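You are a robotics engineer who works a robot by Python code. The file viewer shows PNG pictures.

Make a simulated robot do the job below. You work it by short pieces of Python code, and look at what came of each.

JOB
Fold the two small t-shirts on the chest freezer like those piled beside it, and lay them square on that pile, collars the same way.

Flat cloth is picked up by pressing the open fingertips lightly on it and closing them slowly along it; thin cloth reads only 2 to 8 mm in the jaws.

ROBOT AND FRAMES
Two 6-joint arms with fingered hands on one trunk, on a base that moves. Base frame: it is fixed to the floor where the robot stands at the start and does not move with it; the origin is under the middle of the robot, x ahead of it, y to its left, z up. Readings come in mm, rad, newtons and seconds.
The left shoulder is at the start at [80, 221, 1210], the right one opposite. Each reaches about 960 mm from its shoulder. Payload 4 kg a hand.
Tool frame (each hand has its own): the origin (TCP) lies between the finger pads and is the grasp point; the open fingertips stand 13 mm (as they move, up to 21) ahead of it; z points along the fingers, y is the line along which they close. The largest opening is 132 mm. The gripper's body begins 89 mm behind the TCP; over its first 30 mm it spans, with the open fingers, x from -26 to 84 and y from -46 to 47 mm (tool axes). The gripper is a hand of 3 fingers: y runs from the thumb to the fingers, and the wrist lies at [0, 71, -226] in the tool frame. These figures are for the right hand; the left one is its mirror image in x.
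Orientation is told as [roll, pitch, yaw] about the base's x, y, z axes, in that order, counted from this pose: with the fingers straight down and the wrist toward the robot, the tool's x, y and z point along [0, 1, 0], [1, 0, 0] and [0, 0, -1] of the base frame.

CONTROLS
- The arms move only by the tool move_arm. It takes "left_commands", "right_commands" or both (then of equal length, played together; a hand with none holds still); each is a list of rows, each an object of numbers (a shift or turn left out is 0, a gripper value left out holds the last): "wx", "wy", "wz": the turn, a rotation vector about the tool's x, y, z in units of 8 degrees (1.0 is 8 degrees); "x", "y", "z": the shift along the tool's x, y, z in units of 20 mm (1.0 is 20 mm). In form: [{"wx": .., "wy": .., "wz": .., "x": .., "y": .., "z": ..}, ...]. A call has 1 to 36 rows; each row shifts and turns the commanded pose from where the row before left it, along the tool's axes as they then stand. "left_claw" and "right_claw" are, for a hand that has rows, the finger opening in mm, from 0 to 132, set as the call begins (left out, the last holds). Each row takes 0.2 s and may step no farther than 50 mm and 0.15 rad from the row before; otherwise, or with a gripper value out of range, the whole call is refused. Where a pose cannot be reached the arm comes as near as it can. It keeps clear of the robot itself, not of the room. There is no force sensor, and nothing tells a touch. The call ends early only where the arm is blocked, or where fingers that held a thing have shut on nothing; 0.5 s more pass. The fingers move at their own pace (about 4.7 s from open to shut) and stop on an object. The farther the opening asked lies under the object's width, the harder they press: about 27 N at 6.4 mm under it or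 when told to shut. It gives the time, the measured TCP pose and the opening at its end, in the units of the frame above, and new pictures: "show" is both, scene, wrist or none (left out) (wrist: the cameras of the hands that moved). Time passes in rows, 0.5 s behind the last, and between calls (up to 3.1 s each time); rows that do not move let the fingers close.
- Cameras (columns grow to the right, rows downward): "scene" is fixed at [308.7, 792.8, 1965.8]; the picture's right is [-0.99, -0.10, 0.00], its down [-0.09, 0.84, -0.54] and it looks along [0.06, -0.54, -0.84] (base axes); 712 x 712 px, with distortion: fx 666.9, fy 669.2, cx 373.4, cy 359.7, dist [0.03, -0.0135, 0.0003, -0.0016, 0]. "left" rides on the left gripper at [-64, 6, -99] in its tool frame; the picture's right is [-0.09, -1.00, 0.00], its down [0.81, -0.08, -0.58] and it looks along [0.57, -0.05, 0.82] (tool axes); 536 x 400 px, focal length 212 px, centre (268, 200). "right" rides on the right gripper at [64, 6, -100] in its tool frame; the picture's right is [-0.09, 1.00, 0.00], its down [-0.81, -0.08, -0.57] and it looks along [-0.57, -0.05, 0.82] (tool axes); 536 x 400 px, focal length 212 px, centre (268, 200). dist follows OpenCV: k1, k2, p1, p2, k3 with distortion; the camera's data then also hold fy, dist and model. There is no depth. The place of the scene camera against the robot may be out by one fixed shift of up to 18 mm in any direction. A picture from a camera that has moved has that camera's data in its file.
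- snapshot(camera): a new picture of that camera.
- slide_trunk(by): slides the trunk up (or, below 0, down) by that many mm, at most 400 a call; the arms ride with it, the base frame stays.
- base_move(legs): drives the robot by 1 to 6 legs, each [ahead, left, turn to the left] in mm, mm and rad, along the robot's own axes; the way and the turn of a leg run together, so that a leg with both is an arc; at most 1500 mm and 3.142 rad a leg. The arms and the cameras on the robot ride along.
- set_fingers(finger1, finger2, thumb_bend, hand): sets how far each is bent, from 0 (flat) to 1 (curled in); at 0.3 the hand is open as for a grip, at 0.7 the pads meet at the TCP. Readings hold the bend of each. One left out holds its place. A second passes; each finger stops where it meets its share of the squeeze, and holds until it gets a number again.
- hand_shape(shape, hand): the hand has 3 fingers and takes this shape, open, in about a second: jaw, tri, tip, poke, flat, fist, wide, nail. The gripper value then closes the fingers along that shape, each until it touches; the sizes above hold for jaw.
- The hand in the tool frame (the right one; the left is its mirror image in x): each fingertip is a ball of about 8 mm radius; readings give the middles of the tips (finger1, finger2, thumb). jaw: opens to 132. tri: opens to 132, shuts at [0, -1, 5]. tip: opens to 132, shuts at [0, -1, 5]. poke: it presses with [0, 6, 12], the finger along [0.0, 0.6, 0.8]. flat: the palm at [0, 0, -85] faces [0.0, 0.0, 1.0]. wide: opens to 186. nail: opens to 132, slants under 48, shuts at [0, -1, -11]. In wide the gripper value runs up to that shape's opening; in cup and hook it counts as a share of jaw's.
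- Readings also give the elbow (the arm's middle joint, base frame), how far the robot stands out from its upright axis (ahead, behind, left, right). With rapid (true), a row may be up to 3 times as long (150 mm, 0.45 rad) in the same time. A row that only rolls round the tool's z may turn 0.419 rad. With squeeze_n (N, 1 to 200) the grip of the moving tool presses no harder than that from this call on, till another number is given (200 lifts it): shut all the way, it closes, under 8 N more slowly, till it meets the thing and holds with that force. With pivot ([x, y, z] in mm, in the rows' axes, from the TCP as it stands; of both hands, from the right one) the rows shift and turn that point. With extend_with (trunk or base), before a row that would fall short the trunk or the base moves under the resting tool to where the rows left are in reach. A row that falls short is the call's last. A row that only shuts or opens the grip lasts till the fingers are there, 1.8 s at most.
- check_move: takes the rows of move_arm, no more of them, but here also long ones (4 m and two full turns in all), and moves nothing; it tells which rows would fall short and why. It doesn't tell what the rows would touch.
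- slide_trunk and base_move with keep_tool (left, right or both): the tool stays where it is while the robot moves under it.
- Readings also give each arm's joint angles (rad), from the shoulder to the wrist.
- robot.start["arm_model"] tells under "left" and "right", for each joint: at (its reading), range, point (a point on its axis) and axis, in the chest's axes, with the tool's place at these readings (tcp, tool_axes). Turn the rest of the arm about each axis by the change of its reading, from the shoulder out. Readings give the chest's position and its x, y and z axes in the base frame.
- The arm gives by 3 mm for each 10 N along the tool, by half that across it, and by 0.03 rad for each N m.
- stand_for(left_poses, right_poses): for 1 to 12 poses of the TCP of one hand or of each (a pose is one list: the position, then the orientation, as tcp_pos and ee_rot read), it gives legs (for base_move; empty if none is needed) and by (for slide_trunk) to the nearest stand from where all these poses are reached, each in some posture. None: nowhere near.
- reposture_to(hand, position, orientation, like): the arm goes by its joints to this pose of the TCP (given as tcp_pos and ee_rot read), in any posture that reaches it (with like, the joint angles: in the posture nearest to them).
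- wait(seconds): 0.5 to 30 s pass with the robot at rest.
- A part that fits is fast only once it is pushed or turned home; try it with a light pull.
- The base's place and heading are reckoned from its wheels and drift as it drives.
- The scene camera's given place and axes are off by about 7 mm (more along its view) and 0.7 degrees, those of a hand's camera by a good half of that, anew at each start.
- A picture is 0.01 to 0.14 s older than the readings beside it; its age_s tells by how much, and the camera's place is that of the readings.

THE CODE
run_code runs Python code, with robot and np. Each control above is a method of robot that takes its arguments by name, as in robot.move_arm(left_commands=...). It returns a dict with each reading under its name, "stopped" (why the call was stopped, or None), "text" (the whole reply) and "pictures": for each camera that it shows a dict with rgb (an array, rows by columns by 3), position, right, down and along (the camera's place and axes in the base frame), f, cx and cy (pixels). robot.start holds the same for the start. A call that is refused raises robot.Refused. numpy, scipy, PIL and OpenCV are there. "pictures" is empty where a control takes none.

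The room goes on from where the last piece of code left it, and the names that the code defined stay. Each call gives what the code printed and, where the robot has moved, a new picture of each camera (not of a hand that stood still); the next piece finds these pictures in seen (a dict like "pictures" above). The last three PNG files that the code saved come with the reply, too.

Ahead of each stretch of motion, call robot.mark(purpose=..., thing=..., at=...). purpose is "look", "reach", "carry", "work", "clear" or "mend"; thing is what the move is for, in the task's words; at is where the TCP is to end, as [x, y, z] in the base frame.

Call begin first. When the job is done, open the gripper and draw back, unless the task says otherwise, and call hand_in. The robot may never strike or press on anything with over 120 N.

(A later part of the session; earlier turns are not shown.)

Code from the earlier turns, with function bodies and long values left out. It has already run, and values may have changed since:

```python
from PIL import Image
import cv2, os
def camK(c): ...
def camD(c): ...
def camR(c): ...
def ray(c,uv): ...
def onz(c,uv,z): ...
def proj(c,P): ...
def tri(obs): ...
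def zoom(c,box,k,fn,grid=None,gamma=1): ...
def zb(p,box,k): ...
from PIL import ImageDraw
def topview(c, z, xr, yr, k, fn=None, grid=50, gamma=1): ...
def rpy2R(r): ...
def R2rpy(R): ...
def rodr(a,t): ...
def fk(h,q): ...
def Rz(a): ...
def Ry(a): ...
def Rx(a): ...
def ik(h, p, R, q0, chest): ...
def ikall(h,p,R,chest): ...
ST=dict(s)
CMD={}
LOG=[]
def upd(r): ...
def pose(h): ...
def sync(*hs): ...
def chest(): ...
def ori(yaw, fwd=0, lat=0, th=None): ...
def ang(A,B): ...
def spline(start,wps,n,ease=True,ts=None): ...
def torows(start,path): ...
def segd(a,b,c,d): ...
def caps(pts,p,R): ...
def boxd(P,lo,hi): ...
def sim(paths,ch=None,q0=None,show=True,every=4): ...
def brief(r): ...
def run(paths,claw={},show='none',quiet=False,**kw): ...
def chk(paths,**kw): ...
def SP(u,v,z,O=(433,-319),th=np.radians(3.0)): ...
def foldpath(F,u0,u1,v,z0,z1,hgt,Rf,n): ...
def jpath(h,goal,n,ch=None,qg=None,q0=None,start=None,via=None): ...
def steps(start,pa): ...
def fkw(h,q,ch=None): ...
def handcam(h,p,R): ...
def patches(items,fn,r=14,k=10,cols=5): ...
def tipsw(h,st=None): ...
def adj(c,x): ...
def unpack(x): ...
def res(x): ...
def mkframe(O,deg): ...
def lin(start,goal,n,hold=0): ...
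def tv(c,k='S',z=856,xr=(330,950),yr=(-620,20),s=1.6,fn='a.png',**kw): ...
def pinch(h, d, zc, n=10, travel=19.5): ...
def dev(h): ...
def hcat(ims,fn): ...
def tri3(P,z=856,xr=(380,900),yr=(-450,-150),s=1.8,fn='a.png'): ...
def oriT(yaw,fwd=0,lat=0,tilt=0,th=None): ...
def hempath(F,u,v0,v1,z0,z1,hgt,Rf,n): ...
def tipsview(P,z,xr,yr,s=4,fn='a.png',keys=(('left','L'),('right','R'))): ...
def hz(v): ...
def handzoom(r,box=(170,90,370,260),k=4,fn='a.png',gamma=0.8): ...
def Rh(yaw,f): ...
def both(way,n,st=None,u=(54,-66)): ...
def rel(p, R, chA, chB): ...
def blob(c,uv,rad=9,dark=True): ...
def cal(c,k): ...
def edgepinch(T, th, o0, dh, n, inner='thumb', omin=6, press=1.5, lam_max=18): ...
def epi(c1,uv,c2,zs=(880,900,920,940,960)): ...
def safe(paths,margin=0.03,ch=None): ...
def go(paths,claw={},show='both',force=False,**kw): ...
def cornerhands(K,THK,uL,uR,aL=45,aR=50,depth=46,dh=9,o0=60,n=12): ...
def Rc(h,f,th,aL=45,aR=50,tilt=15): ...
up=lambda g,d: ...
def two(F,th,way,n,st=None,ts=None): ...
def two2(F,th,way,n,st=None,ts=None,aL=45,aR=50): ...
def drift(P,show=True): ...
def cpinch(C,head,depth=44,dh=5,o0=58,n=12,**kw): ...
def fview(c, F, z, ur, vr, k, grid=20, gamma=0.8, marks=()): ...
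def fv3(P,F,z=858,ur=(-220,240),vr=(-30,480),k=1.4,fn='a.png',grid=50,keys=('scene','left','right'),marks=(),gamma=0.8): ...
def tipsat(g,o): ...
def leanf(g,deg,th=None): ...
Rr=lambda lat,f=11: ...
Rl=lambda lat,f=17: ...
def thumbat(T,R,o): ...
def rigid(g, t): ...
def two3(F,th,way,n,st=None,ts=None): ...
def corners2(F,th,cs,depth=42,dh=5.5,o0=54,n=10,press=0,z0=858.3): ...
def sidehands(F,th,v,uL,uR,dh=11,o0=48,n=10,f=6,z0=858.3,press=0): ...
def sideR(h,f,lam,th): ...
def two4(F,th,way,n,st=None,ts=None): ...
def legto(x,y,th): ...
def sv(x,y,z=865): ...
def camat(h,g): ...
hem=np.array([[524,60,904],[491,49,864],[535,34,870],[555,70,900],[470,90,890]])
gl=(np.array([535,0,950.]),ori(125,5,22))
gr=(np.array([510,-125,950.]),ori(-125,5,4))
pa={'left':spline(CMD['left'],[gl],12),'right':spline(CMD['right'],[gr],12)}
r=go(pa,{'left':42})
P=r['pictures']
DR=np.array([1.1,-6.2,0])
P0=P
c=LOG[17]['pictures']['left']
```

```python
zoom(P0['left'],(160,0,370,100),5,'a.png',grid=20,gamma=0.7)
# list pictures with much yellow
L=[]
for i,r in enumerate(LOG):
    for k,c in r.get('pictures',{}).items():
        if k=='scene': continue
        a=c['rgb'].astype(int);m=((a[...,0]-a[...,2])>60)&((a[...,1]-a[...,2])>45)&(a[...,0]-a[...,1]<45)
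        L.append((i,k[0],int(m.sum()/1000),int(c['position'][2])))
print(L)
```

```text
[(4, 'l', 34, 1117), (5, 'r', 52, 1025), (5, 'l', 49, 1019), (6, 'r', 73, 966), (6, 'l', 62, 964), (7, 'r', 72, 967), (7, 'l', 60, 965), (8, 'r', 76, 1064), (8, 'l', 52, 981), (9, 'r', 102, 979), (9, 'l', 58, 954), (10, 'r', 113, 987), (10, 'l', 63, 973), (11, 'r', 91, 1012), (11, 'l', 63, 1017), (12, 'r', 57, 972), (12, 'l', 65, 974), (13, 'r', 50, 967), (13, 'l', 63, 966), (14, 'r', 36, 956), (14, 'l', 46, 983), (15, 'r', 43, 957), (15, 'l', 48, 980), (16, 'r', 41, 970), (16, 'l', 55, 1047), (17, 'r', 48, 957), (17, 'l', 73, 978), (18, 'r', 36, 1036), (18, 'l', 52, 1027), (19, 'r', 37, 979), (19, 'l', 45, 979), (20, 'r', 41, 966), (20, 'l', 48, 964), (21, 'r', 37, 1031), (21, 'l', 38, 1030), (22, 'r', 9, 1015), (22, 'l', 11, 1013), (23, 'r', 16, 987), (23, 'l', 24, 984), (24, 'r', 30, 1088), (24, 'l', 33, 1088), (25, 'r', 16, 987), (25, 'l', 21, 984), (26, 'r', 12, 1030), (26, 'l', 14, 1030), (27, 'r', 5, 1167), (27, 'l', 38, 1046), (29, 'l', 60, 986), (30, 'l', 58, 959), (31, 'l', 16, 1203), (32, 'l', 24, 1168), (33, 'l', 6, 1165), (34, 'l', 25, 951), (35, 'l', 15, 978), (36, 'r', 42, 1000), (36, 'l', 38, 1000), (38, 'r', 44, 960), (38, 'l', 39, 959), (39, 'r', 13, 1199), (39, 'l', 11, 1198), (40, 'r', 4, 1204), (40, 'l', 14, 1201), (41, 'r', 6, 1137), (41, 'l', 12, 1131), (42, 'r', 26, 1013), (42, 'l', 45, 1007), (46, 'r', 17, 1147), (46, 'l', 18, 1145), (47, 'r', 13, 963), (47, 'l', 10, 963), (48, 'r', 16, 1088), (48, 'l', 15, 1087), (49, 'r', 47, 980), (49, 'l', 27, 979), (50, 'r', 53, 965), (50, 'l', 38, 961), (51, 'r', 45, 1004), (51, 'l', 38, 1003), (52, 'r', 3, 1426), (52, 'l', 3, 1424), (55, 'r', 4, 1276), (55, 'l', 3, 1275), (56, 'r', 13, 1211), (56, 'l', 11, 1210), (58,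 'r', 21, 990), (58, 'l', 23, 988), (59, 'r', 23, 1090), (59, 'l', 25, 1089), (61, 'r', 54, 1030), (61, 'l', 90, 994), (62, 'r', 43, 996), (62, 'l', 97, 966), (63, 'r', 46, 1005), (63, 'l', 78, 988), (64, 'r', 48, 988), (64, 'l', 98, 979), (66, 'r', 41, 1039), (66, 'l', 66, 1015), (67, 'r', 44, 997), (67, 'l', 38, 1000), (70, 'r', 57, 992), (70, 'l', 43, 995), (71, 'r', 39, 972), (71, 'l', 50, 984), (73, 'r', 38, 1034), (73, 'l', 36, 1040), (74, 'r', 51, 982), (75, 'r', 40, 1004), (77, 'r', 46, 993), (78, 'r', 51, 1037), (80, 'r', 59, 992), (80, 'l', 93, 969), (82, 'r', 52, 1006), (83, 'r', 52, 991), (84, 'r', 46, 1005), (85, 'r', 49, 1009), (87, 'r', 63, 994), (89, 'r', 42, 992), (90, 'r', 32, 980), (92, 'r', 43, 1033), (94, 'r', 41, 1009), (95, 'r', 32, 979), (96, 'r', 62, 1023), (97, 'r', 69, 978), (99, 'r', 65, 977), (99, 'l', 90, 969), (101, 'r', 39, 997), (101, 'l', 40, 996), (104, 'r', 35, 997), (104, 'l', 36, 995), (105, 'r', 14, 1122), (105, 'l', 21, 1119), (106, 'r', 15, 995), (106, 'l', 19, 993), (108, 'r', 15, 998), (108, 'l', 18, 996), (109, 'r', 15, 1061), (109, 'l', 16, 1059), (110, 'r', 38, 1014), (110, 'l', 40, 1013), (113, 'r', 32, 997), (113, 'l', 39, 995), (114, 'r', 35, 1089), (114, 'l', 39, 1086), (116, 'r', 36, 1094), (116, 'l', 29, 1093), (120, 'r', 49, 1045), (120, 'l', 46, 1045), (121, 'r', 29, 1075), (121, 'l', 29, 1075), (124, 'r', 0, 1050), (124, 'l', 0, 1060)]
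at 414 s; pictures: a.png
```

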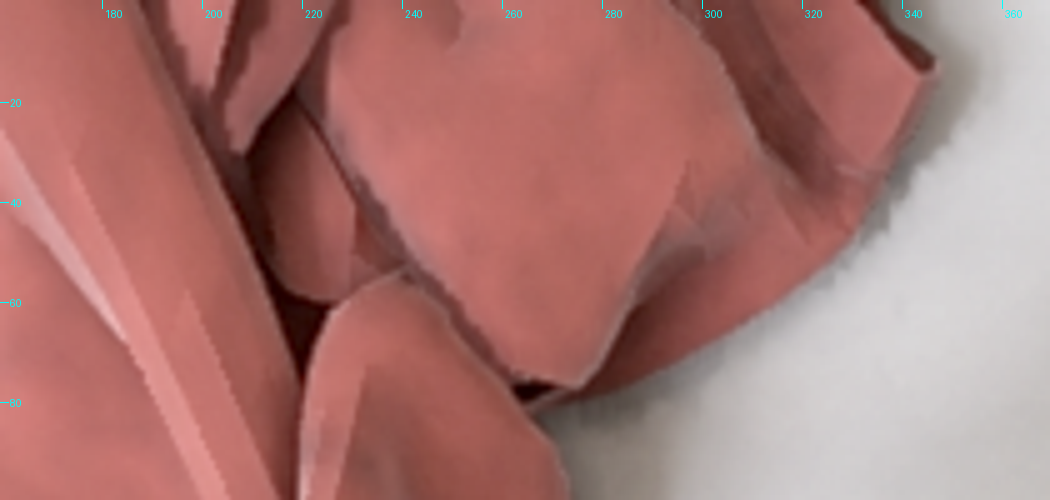

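```python
def im(i,k): return Image.fromarray(LOG[i]['pictures'][k]['rgb'])
hcat([im(4,'left'),im(5,'left'),im(5,'right')],'a.png')
print([(i,round(r.get('time',0)),list(r['pictures'])) for i,r in enumerate(LOG) if 50<=i<=62 and r.get('pictures')])
ims=[im(i,'scene').crop((100,0,500,400)) for i in (52,55,56,58) if 'scene' in LOG[i]['pictures']]
hcat(ims,'b.png')
hcat([im(58,'left'),im(59,'left'),im(59,'right')],'c.png')
for i in range(49,60):
    r=LOG[i];print(i,np.round(r['left_tcp_pos']),np.round(r['right_tcp_pos']),np.round(r['chest position']),np.round(r['left_ee_rot'],2))
```

```text
[(50, 194, ['scene', 'right', 'left']), (51, 197, ['scene', 'right', 'left']), (52, 201, ['scene', 'right', 'left']), (53, 204, ['scene']), (55, 212, ['scene', 'right', 'left']), (56, 217, ['scene', 'right', 'left']), (57, 223, ['scene']), (58, 227, ['scene', 'right', 'left']), (59, 233, ['scene', 'right', 'left']), (61, 239, ['scene', 'right', 'left']), (62, 240, ['scene', 'right', 'left'])]
49 [ 521. -184.  880.] [ 508. -427.  881.] [  43. -347. 1430.] [-0.    0.07  2.37]
50 [ 541. -207.  866.] [ 527. -409.  869.] [  40. -347. 1430.] [0.   0.23 2.38]
51 [ 542. -207.  908.] [ 528. -409.  908.] [  43. -347. 1430.] [0.   0.23 2.38]
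52 [ 591. -197. 1324.] [ 605. -409. 1325.] [  45. -347. 1430.] [-0.46  0.49  2.22]
53 [ 328. -211. 1324.] [ 342. -422. 1324.] [-218. -359. 1430.] [-0.46  0.49  2.22]
54 [ 328. -211. 1225.] [ 342. -422. 1225.] [-219. -359. 1330.] [-0.46  0.49  2.22]
55 [ 340. -306. 1174.] [ 353. -517. 1175.] [-220. -359. 1330.] [-0.46  0.49  2.22]
56 [ 586. -198. 1109.] [ 598. -412. 1109.] [-218. -359. 1330.] [-0.43  0.47  2.23]
57 [ 583. -203. 1110.] [ 596. -417. 1110.] [  51. -310. 1330.] [-0.43  0.47  2.23]
58 [ 829. -185.  888.] [ 842. -397.  888.] [  54. -309. 1330.] [-0.1   0.23  2.34]
59 [826. -92. 985.] [ 850. -491.  985.] [  54. -309. 1330.] [-0.14  0.17  2.22]
at 414 s; pictures: a.png, b.png, c.png
```

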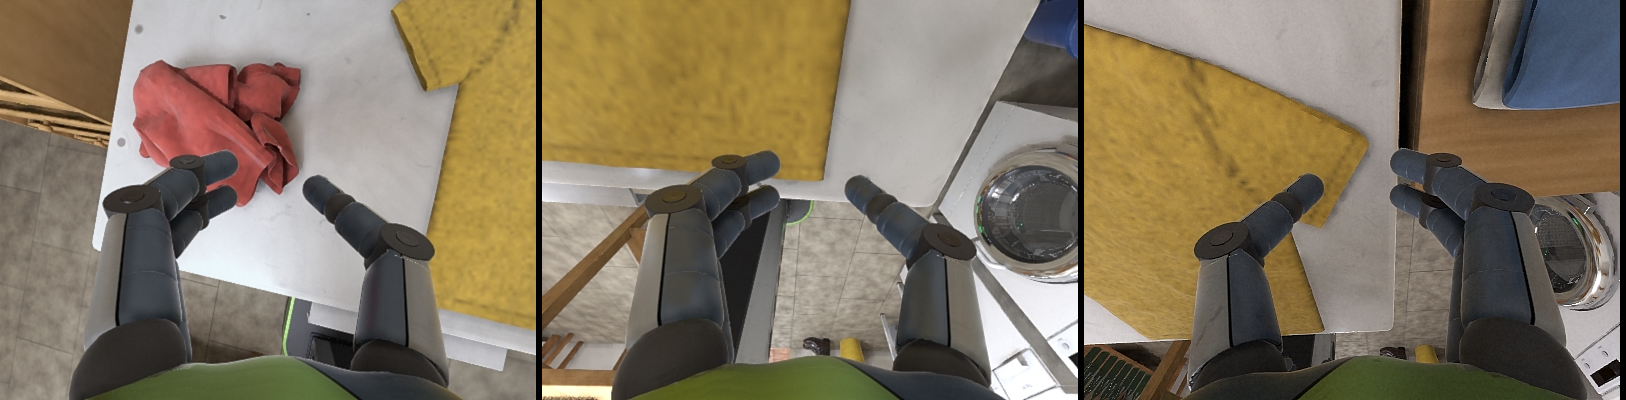

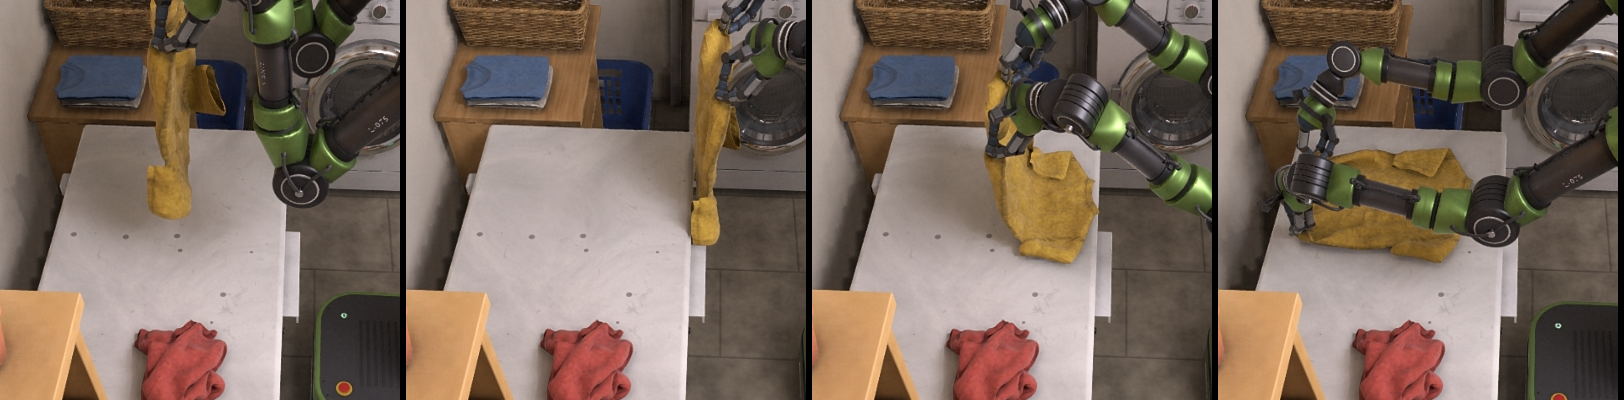

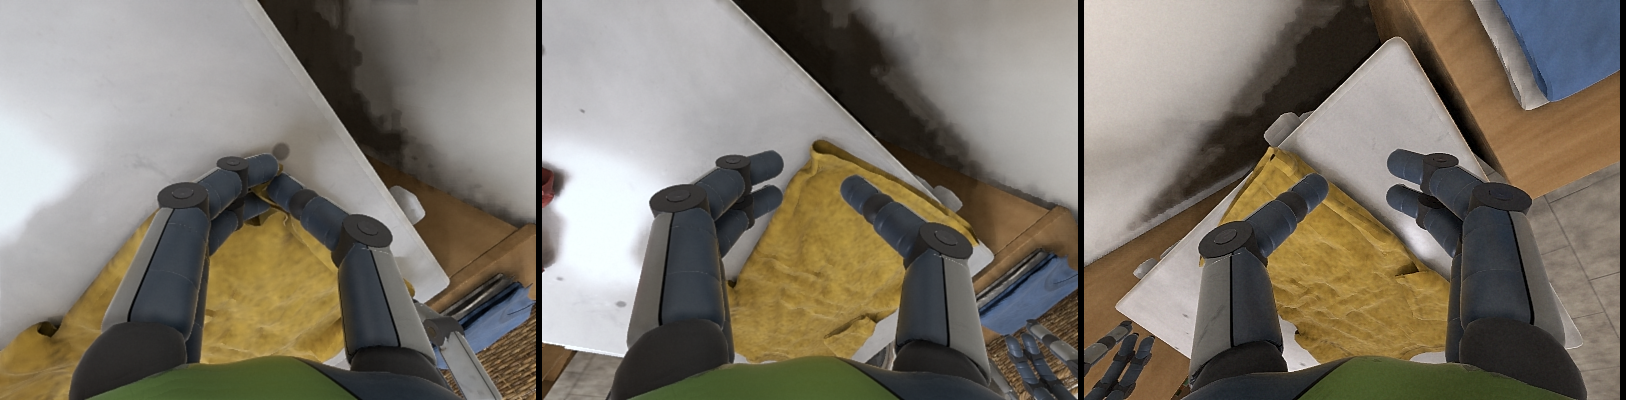

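```python
cL0=cal(LOG[4]['pictures']['left'],'L');cL0=dict(cL0);cL0['position']=cL0['position']+DR
cL=cal(P0['left'],'L');cS=cal(P0['scene'],'S')
c104=cal(LOG[104]['pictures']['right'],'R');c21=cal(LOG[21]['pictures']['right'],'R');c17=cal(LOG[17]['pictures']['left'],'L')
pts={'A':[(cL,(220.5,109.5)),(cL0,(264.5,144.5)),(c17,(27,249)),(c21,(35,321)),(c104,(43.5,300))],
 'B':[(cL,(266,155)),(cL0,(298,171)),(c17,(98,246)),(c104,(92,269))],
 'C':[(cL,(236,165)),(cL0,(279,194)),(c104,(103,284)),(c21,(100,296))],
 'E':[(cL,(243,126)),(cL0,(279,147))],
 'R1':[(cL,(229,130.5)),(cL0,(274,157))],
 'R2':[(cL,(215.5,135.5)),(cL0,(264,168)),(c21,(58,317)),(c104,(63,299.5))],
 'far':[(cL,(347,12)),(cL0,(299,68))]}
for k,o in pts.items():
    p,e=tri(o);p2,e2=tri(o[:2]);print(k,p.round(),np.round(e,1),p2.round())
for nm,c,uv in[('valley',c104,(79,290)),('lobe',c104,(100,304))]:
    pass
print(tri([(c104,(79,290)),(c21,(75,306)),(c17,(67,249)),(cL0,(256,182))]))
print(tri([(c104,(100,304)),(c21,(98,319)),(cL0,(241,206))]))
hcat([topview(cL,895,(440,680),(0,240),3.5,grid=20,gamma=0.7),topview(cS,895,(440,680),(0,240),3.5,grid=20,gamma=0.6)],'a.png')
```

```text
A [537.  66. 918.] [2.4 3.6 3.4 2.  0.1] [536.  68. 908.]
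B [524.  27. 857.] [1.8 0.5 1.  2.3] [525.  27. 854.]
C [492.  42. 862.] [5.1 1.  1.1 3.1] [491.  44. 846.]
E [539.  52. 898.] [0.7 0.7] [539.  52. 898.]
R1 [528.  56. 900.] [1.1 1.1] [528.  56. 900.]
R2 [516.  61. 905.] [2.4 3.3 0.8 1.4] [514.  64. 894.]
far [653.  59. 851.] [0.4 0.4] [653.  59. 851.]
(array([506.82,  72.11, 880.26]), [5.516072654777933, 1.9622218790716688, 2.8130693745184976, 9.24363743782088])
(array([466.92,  80.7 , 880.19]), [2.040810863826088, 1.4293704638023006, 0.7162228319335983])
at 414 s; pictures: a.png
```

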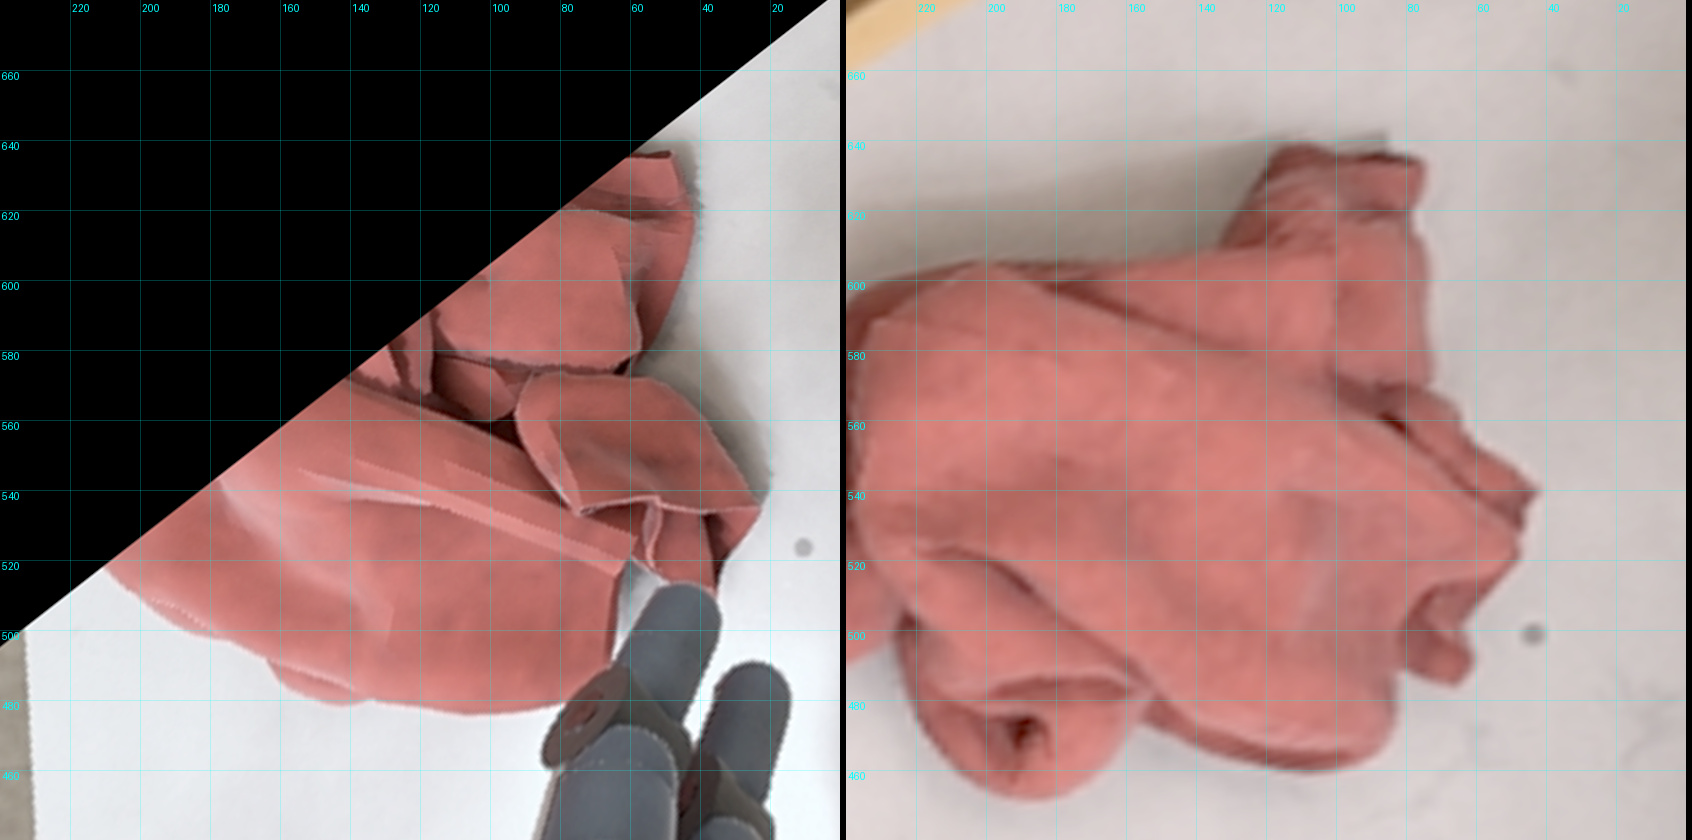

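```python
for hd in (0,8,15,22):
    at,pin=edgepinch(np.array([497,101,872.]),np.radians(hd),52,13.5,10,omin=7,press=0,lam_max=20)
    for f in (0,):
        g=at(52,0.5)
        q,e,_=ik('left',*g,np.array(ST['left_joint angles']),chest());q2,e2,_=ik('left',*pin[-1],q,chest())
        print(hd,g[0].round(),q,round(e,1),q2,round(e2,1),tipsat(g,52).round().tolist())
```

```text
0 [462. 101. 870.] [ 0.5  -0.26  0.    2.23  0.45 -1.2   2.6 ] 0.0 [ 0.52 -0.29  0.    2.21  0.58 -1.03  2.51] 0.0 [[430.0, 89.0, 858.0], [430.0, 113.0, 858.0], [497.0, 101.0, 873.0]]
8 [463.  96. 870.] [ 0.43 -0.29  0.    2.25  0.29 -1.12  2.79] 0.0 [ 0.44 -0.32  0.    2.23  0.38 -0.93  2.72] 0.0 [[432.0, 80.0, 858.0], [429.0, 104.0, 858.0], [497.0, 101.0, 873.0]]
15 [464.  92. 870.] [ 0.37 -0.3   0.    2.26  0.13 -1.08  2.98] 0.0 [ 0.37 -0.33  0.    2.24  0.18 -0.87  2.95] 0.0 [[435.0, 72.0, 858.0], [429.0, 95.0, 858.0], [497.0, 101.0, 873.0]]
22 [465.  88. 870.] [ 0.39 -0.31  0.    2.26  0.14 -1.05  3.  ] 20.4 [ 0.38 -0.35  0.    2.24  0.15 -0.84  3.  ] 16.8 [[439.0, 65.0, 858.0], [430.0, 87.0, 858.0], [497.0, 101.0, 873.0]]
at 414 s; pictures: none, as the robot has not moved
```

```python
at,pin=edgepinch(np.array([497,102,872.]),np.radians(10),52,13.5,10,omin=7,press=0,lam_max=20)
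g1=at(52,38)
pa={'left':spline(CMD['left'],[(np.array([490,62,945.]),ori(165,10,10)),g1],11)}
sim(pa,every=2);print(safe(pa))
print(tipsat(g1,52).round())
```

```text
0 | l [531   6 950] q[-0.    0.08  2.21  0.21 -1.78  2.24] e0 dq0.04 freezer148  self5 !!
 2 | l [520  22 949] q[ 0.06  0.02  2.27  0.22 -1.69  2.35] e0 dq0.06 freezer156  self25 
 4 | l [504  43 948] q[ 0.15 -0.06  2.33  0.22 -1.55  2.49] e0 dq0.07 freezer156  self54 
 6 | l [487  65 944] q[ 0.25 -0.15  2.38  0.22 -1.41  2.65] e0 dq0.08 freezer153  self86 
 8 | l [473  84 925] q[ 0.35 -0.21  2.37  0.23 -1.31  2.79] e0 dq0.06 freezer135  self117 
10 | l [463  96 907] q[ 0.42 -0.25  2.34  0.24 -1.23  2.87] e0 dq0.04 freezer117  self139 
True
[[433.  79. 896.]
 [429. 102. 896.]
 [497. 102. 910.]]
at 414 s; pictures: none, as the robot has not moved
```

```python
robot.mark(purpose='reach',thing='red t-shirt, hem corner',at=at(52,0.5)[0].round().tolist())
r=go(pa,{'left':52});P=r['pictures']
cL2=cal(P['left'],'L')
zoom(P['left'],(150,70,390,290),4.2,'a.png',grid=20,gamma=0.7)
print(proj(cL2,[[497,102,885],[467,81,880],[516,61,905],[507,72,880]]).round())
```

```text
t 417.3 stopped None
left [462.8  97.5 906.4] dev [-0.05  1.52 -1.07] rot0.006 open 51.4 q [ 0.43 -0.25  2.34  0.25 -1.22  2.87] tips [[-12.1, 33.3, 4.7], [12.3, 33.1, 4.9], [0.2, -36.0, 3.9]]
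right [ 510.1 -123.1  949.2] dev [ 0.1  1.9 -0.8] rot0.004 open 23.3 q [-0.68  0.23  1.98  0.18 -1.42  2.89] tips [[12.0, 19.2, 5.2], [-12.1, 18.7, 4.3], [-0.5, -20.3, 4.0]]
[[310. 173.]
 [261. 189.]
 [322. 236.]
 [305. 204.]]
at 417 s; pictures: scene, left, a.png
```

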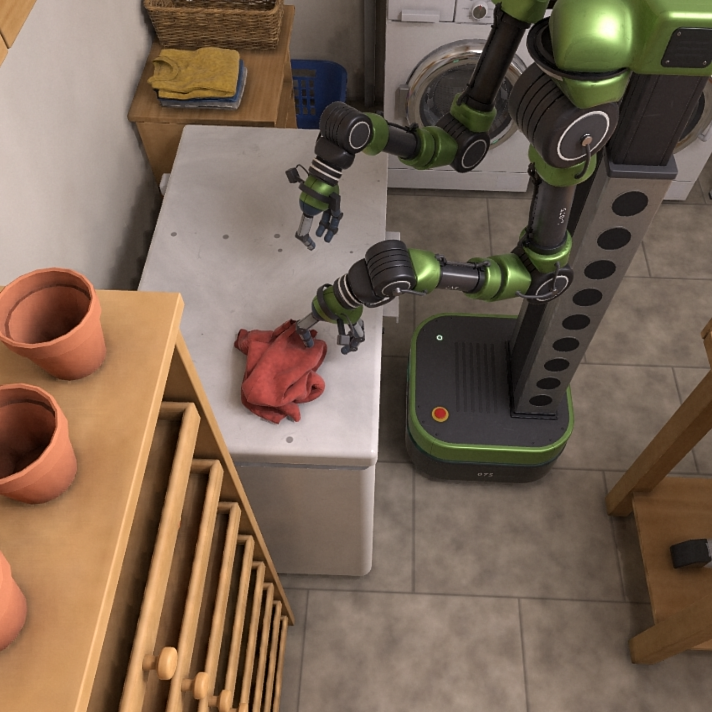

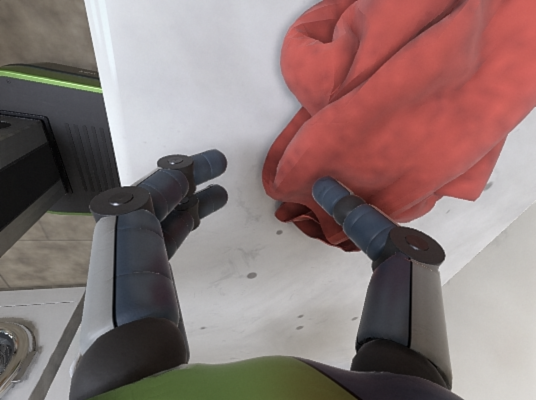

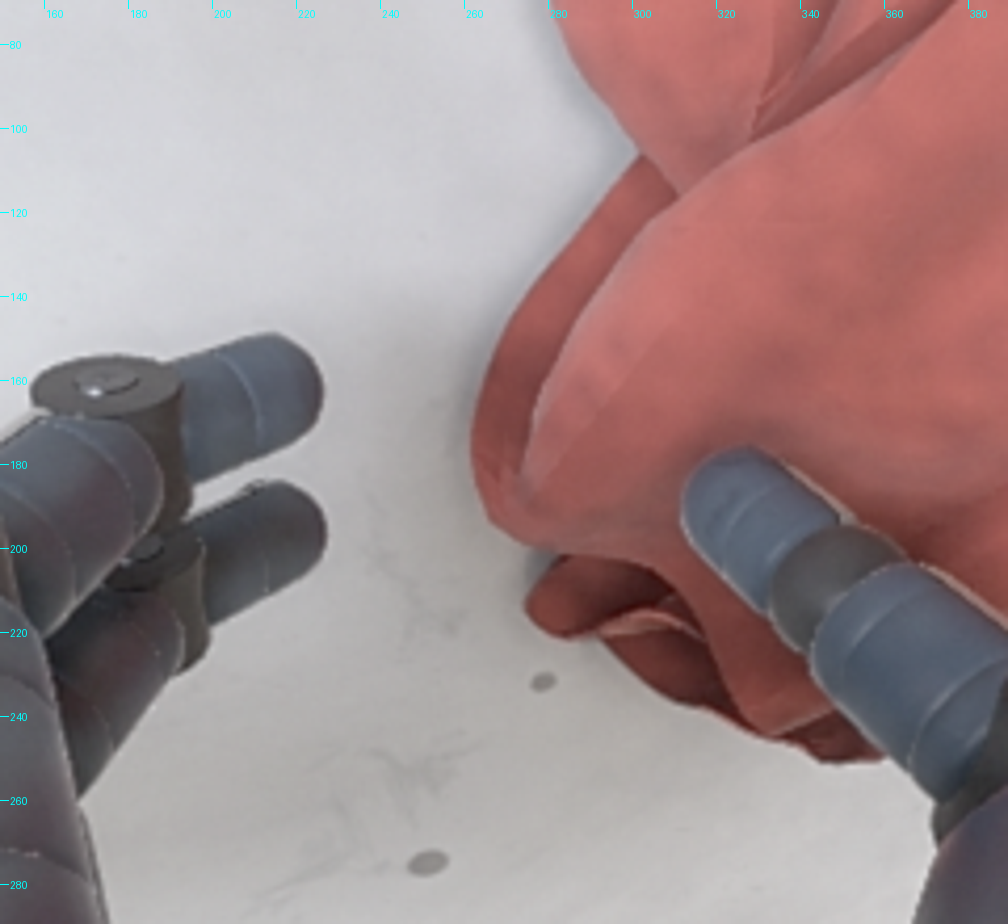

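```python
pa={'left':spline(CMD['left'],[at(52,0.5)],5)}
r=go(pa,show='none')
r=go({'left':pin},{'left':0});P=r['pictures']
zoom(P['left'],(150,70,390,290),4.2,'a.png',grid=20,gamma=0.7)
```

```text
t 418.9 stopped None
left [462.3  97.2 870.3] dev [-0.55  1.22  0.33] rot0.005 open 51.8 q [ 0.42 -0.29  2.26  0.26 -1.11  2.84] tips [[-12.1, 33.3, 4.7], [12.3, 33.1, 4.9], [0.2, -36.0, 3.9]]
right [ 509.8 -123.2  949.4] dev [-0.2  1.8 -0.6] rot0.005 open 23.3 q [-0.68  0.23  1.98  0.18 -1.42  2.89] tips [[12.0, 19.2, 5.2], [-12.1, 18.7, 4.3], [-0.5, -20.3, 4.0]]
t 421.5 stopped None
left [483.9 101.2 871.3] dev [-0.55  1.41 -0.64] rot0.005 open 0.0 q [ 0.44 -0.33  2.23  0.35 -0.91  2.77] tips [[-12.1, 5.7, 7.0], [11.7, 10.1, 5.4], [-0.4, -9.0, 4.8]]
right [ 509.9 -123.1  949.3] dev [-0.1  1.9 -0.7] rot0.004 open 23.3 q [-0.68  0.23  1.97  0.18 -1.42  2.89] tips [[12.0, 19.2, 5.2], [-12.1, 18.7, 4.3], [-0.5, -20.3, 4.0]]
at 422 s; pictures: scene, left, a.png
```

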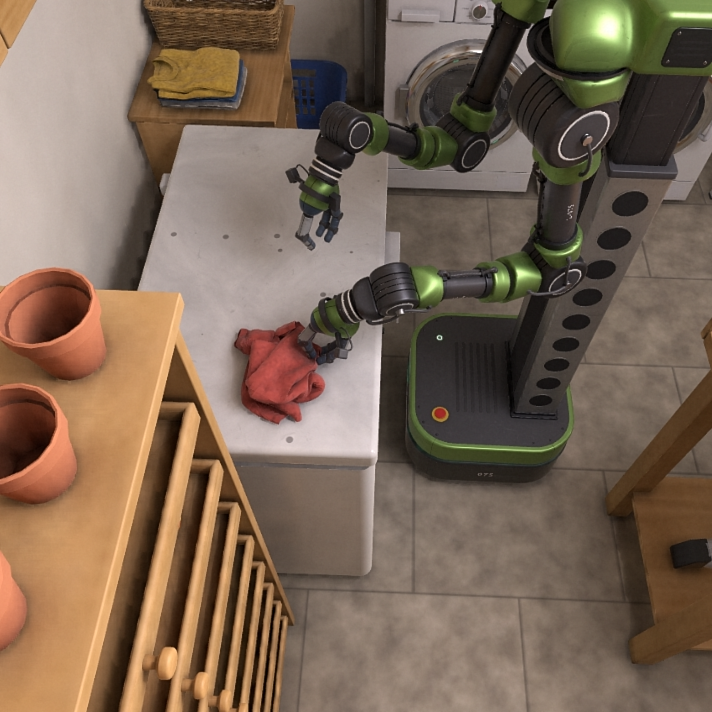

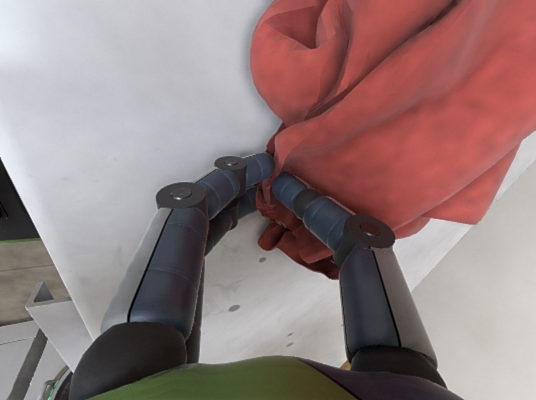

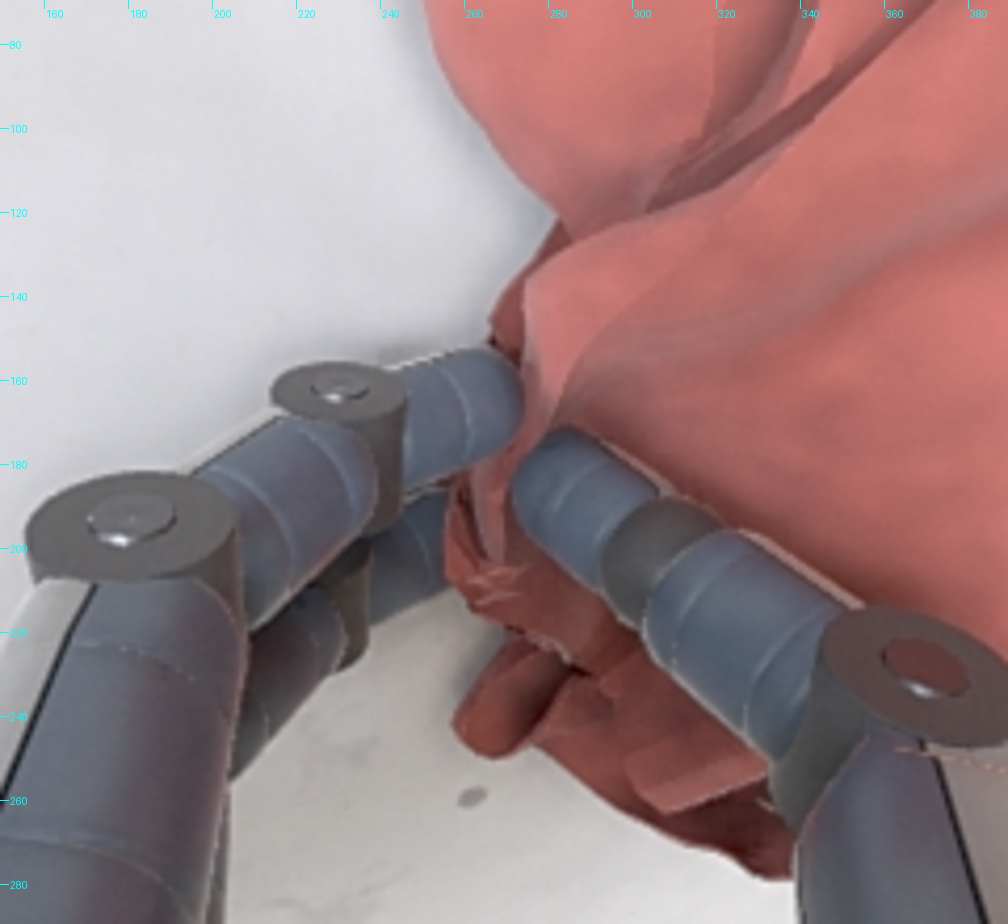

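```python
g0=CMD['left']
pl=spline(g0,[(g0[0]+[3,0,60],g0[1]),(np.array([560,50,1060.]),ori(170,28,0)),(np.array([620,-50,1175.]),ori(150,35,0))],18)
pr=spline(CMD['right'],[(np.array([560,-330,960.]),ori(-140,10,45))],18,ts=None)
pa={'left':pl,'right':pr}
sim(pa,every=3);print(safe(pa))
```

```text
0 | l [485 100 884] q[ 0.42 -0.31  2.26  0.32 -0.95  2.8 ] e0 dq0.04 freezer90 | r [ 512 -131  950] q[-0.65  0.22  1.99  0.21 -1.41  2.89] e0 dq0.03 freezer141  self150 
 3 | l [488 100 936] q[ 0.42 -0.25  2.37  0.29 -1.11  2.85] e0 dq0.06 freezer141 | r [ 518 -160  952] q[-0.55  0.15  2.06  0.33 -1.36  2.87] e0 dq0.04 freezer147  self185 
 6 | l [516  84 998] q[ 0.38 -0.13  2.44  0.35 -1.24  2.82] e0 dq0.05 freezer200 | r [ 528 -199  954] q[-0.4   0.07  2.12  0.5  -1.29  2.83] e0 dq0.06 freezer159  self220 
 9 | l [ 560   50 1061] q[ 0.28  0.04  2.45  0.36 -1.36  2.82] e0 dq0.06 freezer161 | r [ 539 -242  956] q[-0.21 -0.    2.14  0.72 -1.22  2.76] e0 dq0.08 freezer155  self251 
12 | l [ 590   10 1117] q[ 0.16  0.2   2.46  0.35 -1.46  2.78] e0 dq0.05 freezer125 | r [ 549 -283  958] q[-0.03 -0.05  2.12  0.94 -1.2   2.68] e0 dq0.07 freezer148  self279 
15 | l [ 611  -30 1158] q[ 0.05  0.32  2.44  0.33 -1.54  2.75] e0 dq0.04 freezer111 | r [ 556 -316  959] q[ 0.1  -0.06  2.08  1.1  -1.19  2.63] e0 dq0.05 freezer142  self298 
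17 | l [ 620  -50 1175] q[-0.    0.37  2.43  0.31 -1.56  2.73] e0 dq0.02 freezer111 | r [ 560 -330  960] q[ 0.16 -0.06  2.05  1.17 -1.2   2.61] e0 dq0.03 freezer139  self306 
True
at 422 s; pictures: none, as the robot has not moved
```

```python
robot.mark(purpose='work',thing='red t-shirt, lift it by the hem to unfold it',at=[620,-50,1175])
r=go(pa);P=r['pictures']
zoom(P['scene'],(150,150,420,440),3.5,'a.png',grid=20,gamma=0.7)
```

```text
t 426.6 stopped None
left [ 619.7  -48.2 1173.9] dev [-0.3  1.8 -1.1] rot0.006 open 0.0 q [ 0.01  0.36  2.44  0.32 -1.56  2.73] tips [[-12.3, 3.2, 6.1], [12.3, 4.0, 5.6], [-0.4, -8.6, 3.7]]
right [ 559.4 -328.9  960.3] dev [-0.6  1.1  0.3] rot0.006 open 23.3 q [ 0.15 -0.07  2.07  1.16 -1.2   2.62] tips [[12.0, 19.2, 5.2], [-12.1, 18.7, 4.3], [-0.5, -20.3, 4.0]]
at 427 s; pictures: scene, right, left, a.png
```

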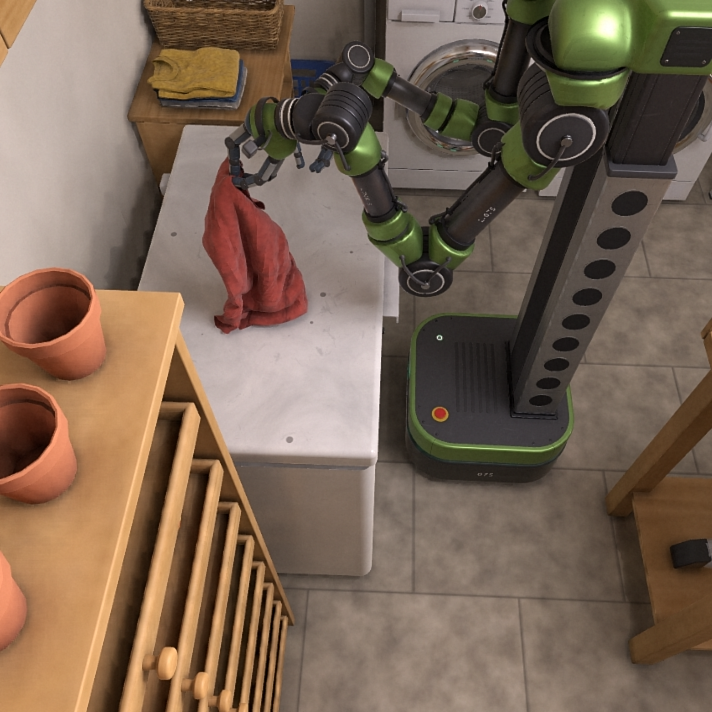

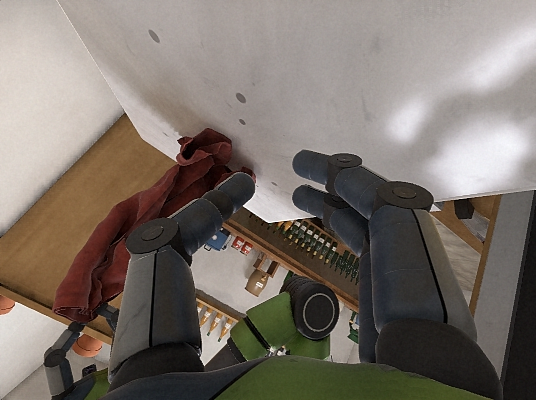

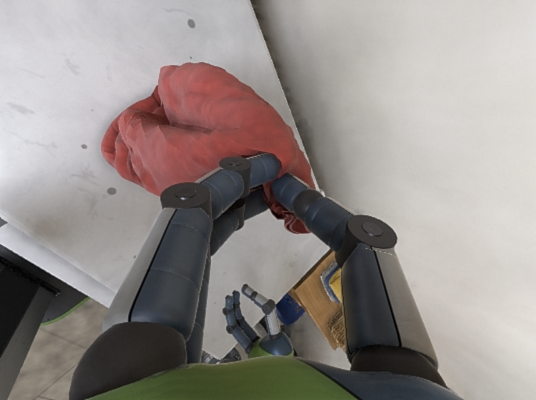

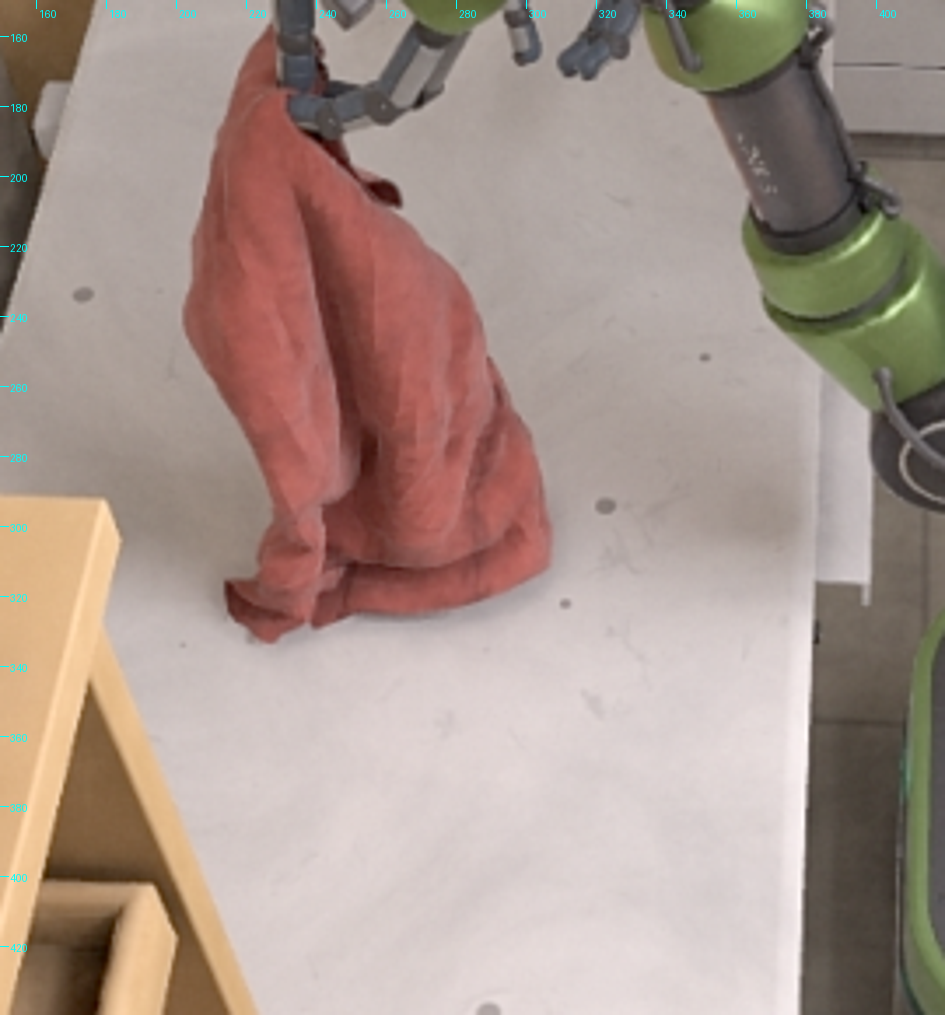

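```python
def vcam(c,tgt,span,W=700,H=900):
    o=np.array(c['position'],float);a=np.array(tgt,float)-o;d=np.linalg.norm(a);a/=d
    rt=np.cross(a,[0,0,1.]);rt/=np.linalg.norm(rt);dn=np.cross(a,rt);f=H*d/span
    return dict(position=o,along=a,right=rt,down=dn,f=f,cx=W/2,cy=H/2,W=W,H=H)
def vview(c,tgt,span,W=700,H=900,gamma=0.6,marks=()):
    v=vcam(c,tgt,span,W,H);uu,vv=np.meshgrid(np.arange(W),np.arange(H))
    D=v['along']+((uu.reshape(-1,1)-v['cx'])*v['right']+(vv.reshape(-1,1)-v['cy'])*v['down'])/v['f']
    Qq=D@camR(c);x=Qq[:,0]/Qq[:,2];y=Qq[:,1]/Qq[:,2];k1,k2,p1,p2,k3=camD(c);r2=x*x+y*y;ra=1+k1*r2+k2*r2**2+k3*r2**3
    xd=x*ra+2*p1*x*y+p2*(r2+2*x*x);yd=y*ra+p1*(r2+2*y*y)+2*p2*x*y;Kk=camK(c);u=xd*Kk[0,0]+Kk[0,2];w=yd*Kk[1,1]+Kk[1,2];u[Qq[:,2]<=0]=-10
    a=cv2.remap(c['rgb'],u.reshape(H,W).astype(np.float32),w.reshape(H,W).astype(np.float32),cv2.INTER_CUBIC)
    im=Image.fromarray((255*(a/255.)**gamma).astype(np.uint8));d=ImageDraw.Draw(im,'RGBA')
    for x in range(0,W,100): d.line([(x,0),(x,10)],fill=(0,0,255));d.text((x+2,10),str(x),fill=(0,0,255))
    for y in range(0,H,100): d.line([(0,y),(10,y)],fill=(0,0,255));d.text((12,y-5),str(y),fill=(0,0,255))
    for t in marks:
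        t=np.array(t)-v['position'];x=v['cx']+v['f']*(t@v['right'])/(t@v['along']);y=v['cy']+v['f']*(t@v['down'])/(t@v['along']);d.ellipse([x-4,y-4,x+4,y+4],outline=(0,255,0))
    return im,v
VC={}
def vv3(P,tgt,span,keys=('scene','right'),W=600,H=900,fn='a.png',**kw):
    ims=[]
    for k in keys:
        im_,VC[k]=vview(cal(P[k],k[0].upper()),tgt,span,W,H,**kw);ims.append(im_)
    hcat(ims,fn)
def vray(k,uv):
    v=VC[k];d=v['along']+((uv[0]-v['cx'])*v['right']+(uv[1]-v['cy'])*v['down'])/v['f'];return v['position'],d/np.linalg.norm(d)
def vtri(**o):
    A=np.zeros((3,3));b=np.zeros(3);rs=[vray(k,uv) for k,uv in o.items()]
    for p,d in rs: M=np.eye(3)-np.outer(d,d);A+=M;b+=M@p
    X=np.linalg.solve(A,b);return X.round(),[round(float(np.linalg.norm(np.cross(X-p,d))),1) for p,d in rs]
vv3(P,(610,-40,1020),420)
P1=P
```

```text
at 427 s; pictures: a.png
```

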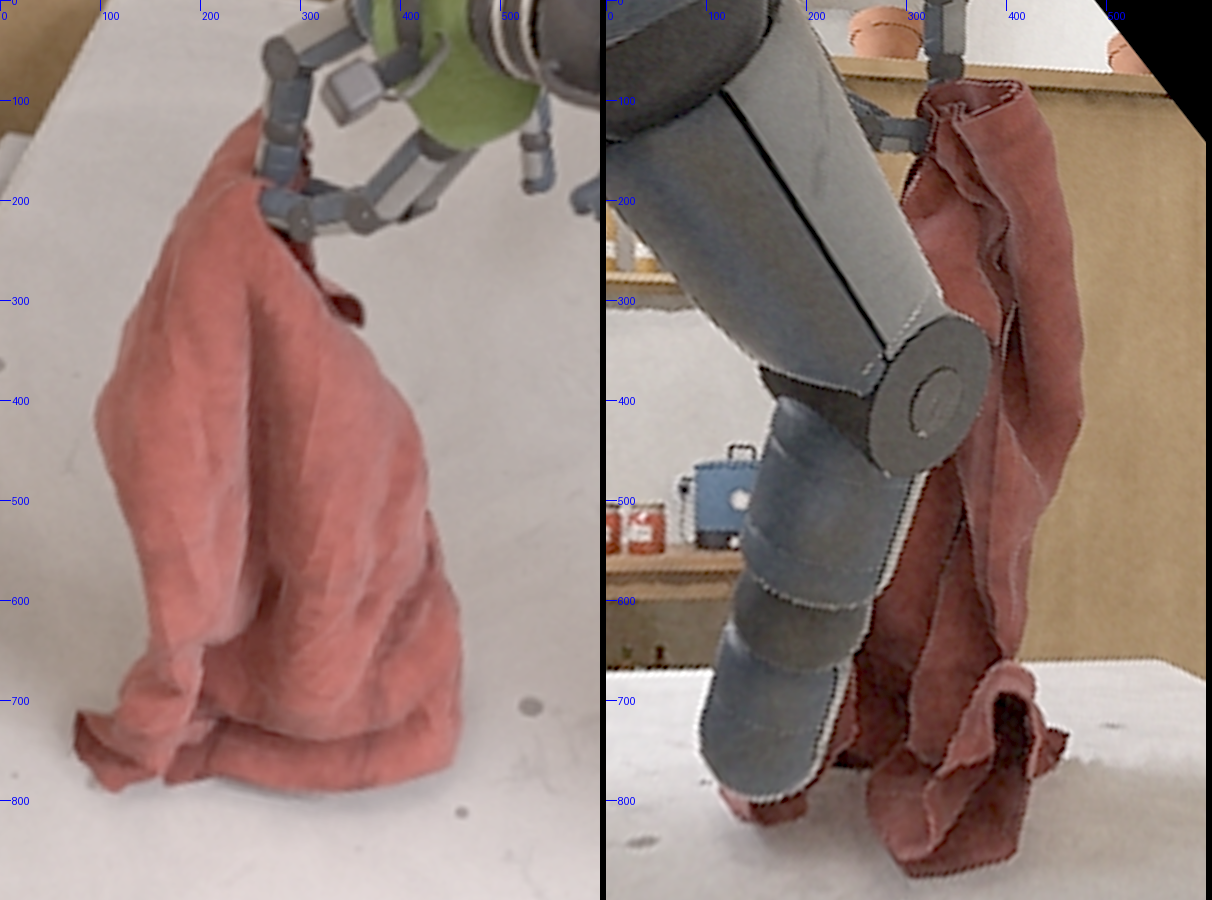

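```python
robot.mark(purpose='work',thing='red t-shirt, lift it by the hem to unfold it',at=[620,-50,1400])
r=upd(robot.slide_trunk(by=225));brief(r)
for h in('left','right'): CMD[h]=up(CMD[h],225)
print(chest(),dev('left'),dev('right'))
P={k:robot.snapshot(camera=k)['pictures'][k] for k in('scene','right','left')}
vv3(P,(610,-40,1130),640)
P2=P
```

```text
t 429.9 stopped None
left [ 619.7  -47.9 1397.9] dev [ -0.3   2.1 222.9] rot0.006 open 0.0 q [ 0.01  0.36  2.44  0.32 -1.56  2.73] tips [[-12.3, 3.2, 6.1], [12.3, 4.0, 5.6], [-0.4, -8.6, 3.7]]
right [ 559.8 -329.1 1184.7] dev [ -0.2   0.9 224.7] rot0.006 open 23.3 q [ 0.15 -0.07  2.07  1.16 -1.2   2.61] tips [[12.0, 19.2, 5.2], [-12.1, 18.7, 4.3], [-0.5, -20.3, 4.0]]
(52.1, -264.9, 1574.5, 0.048) [-0.3  2.1 -2.1] [-0.2  0.9 -0.3]
at 430 s; pictures: scene, right, left, a.png
```

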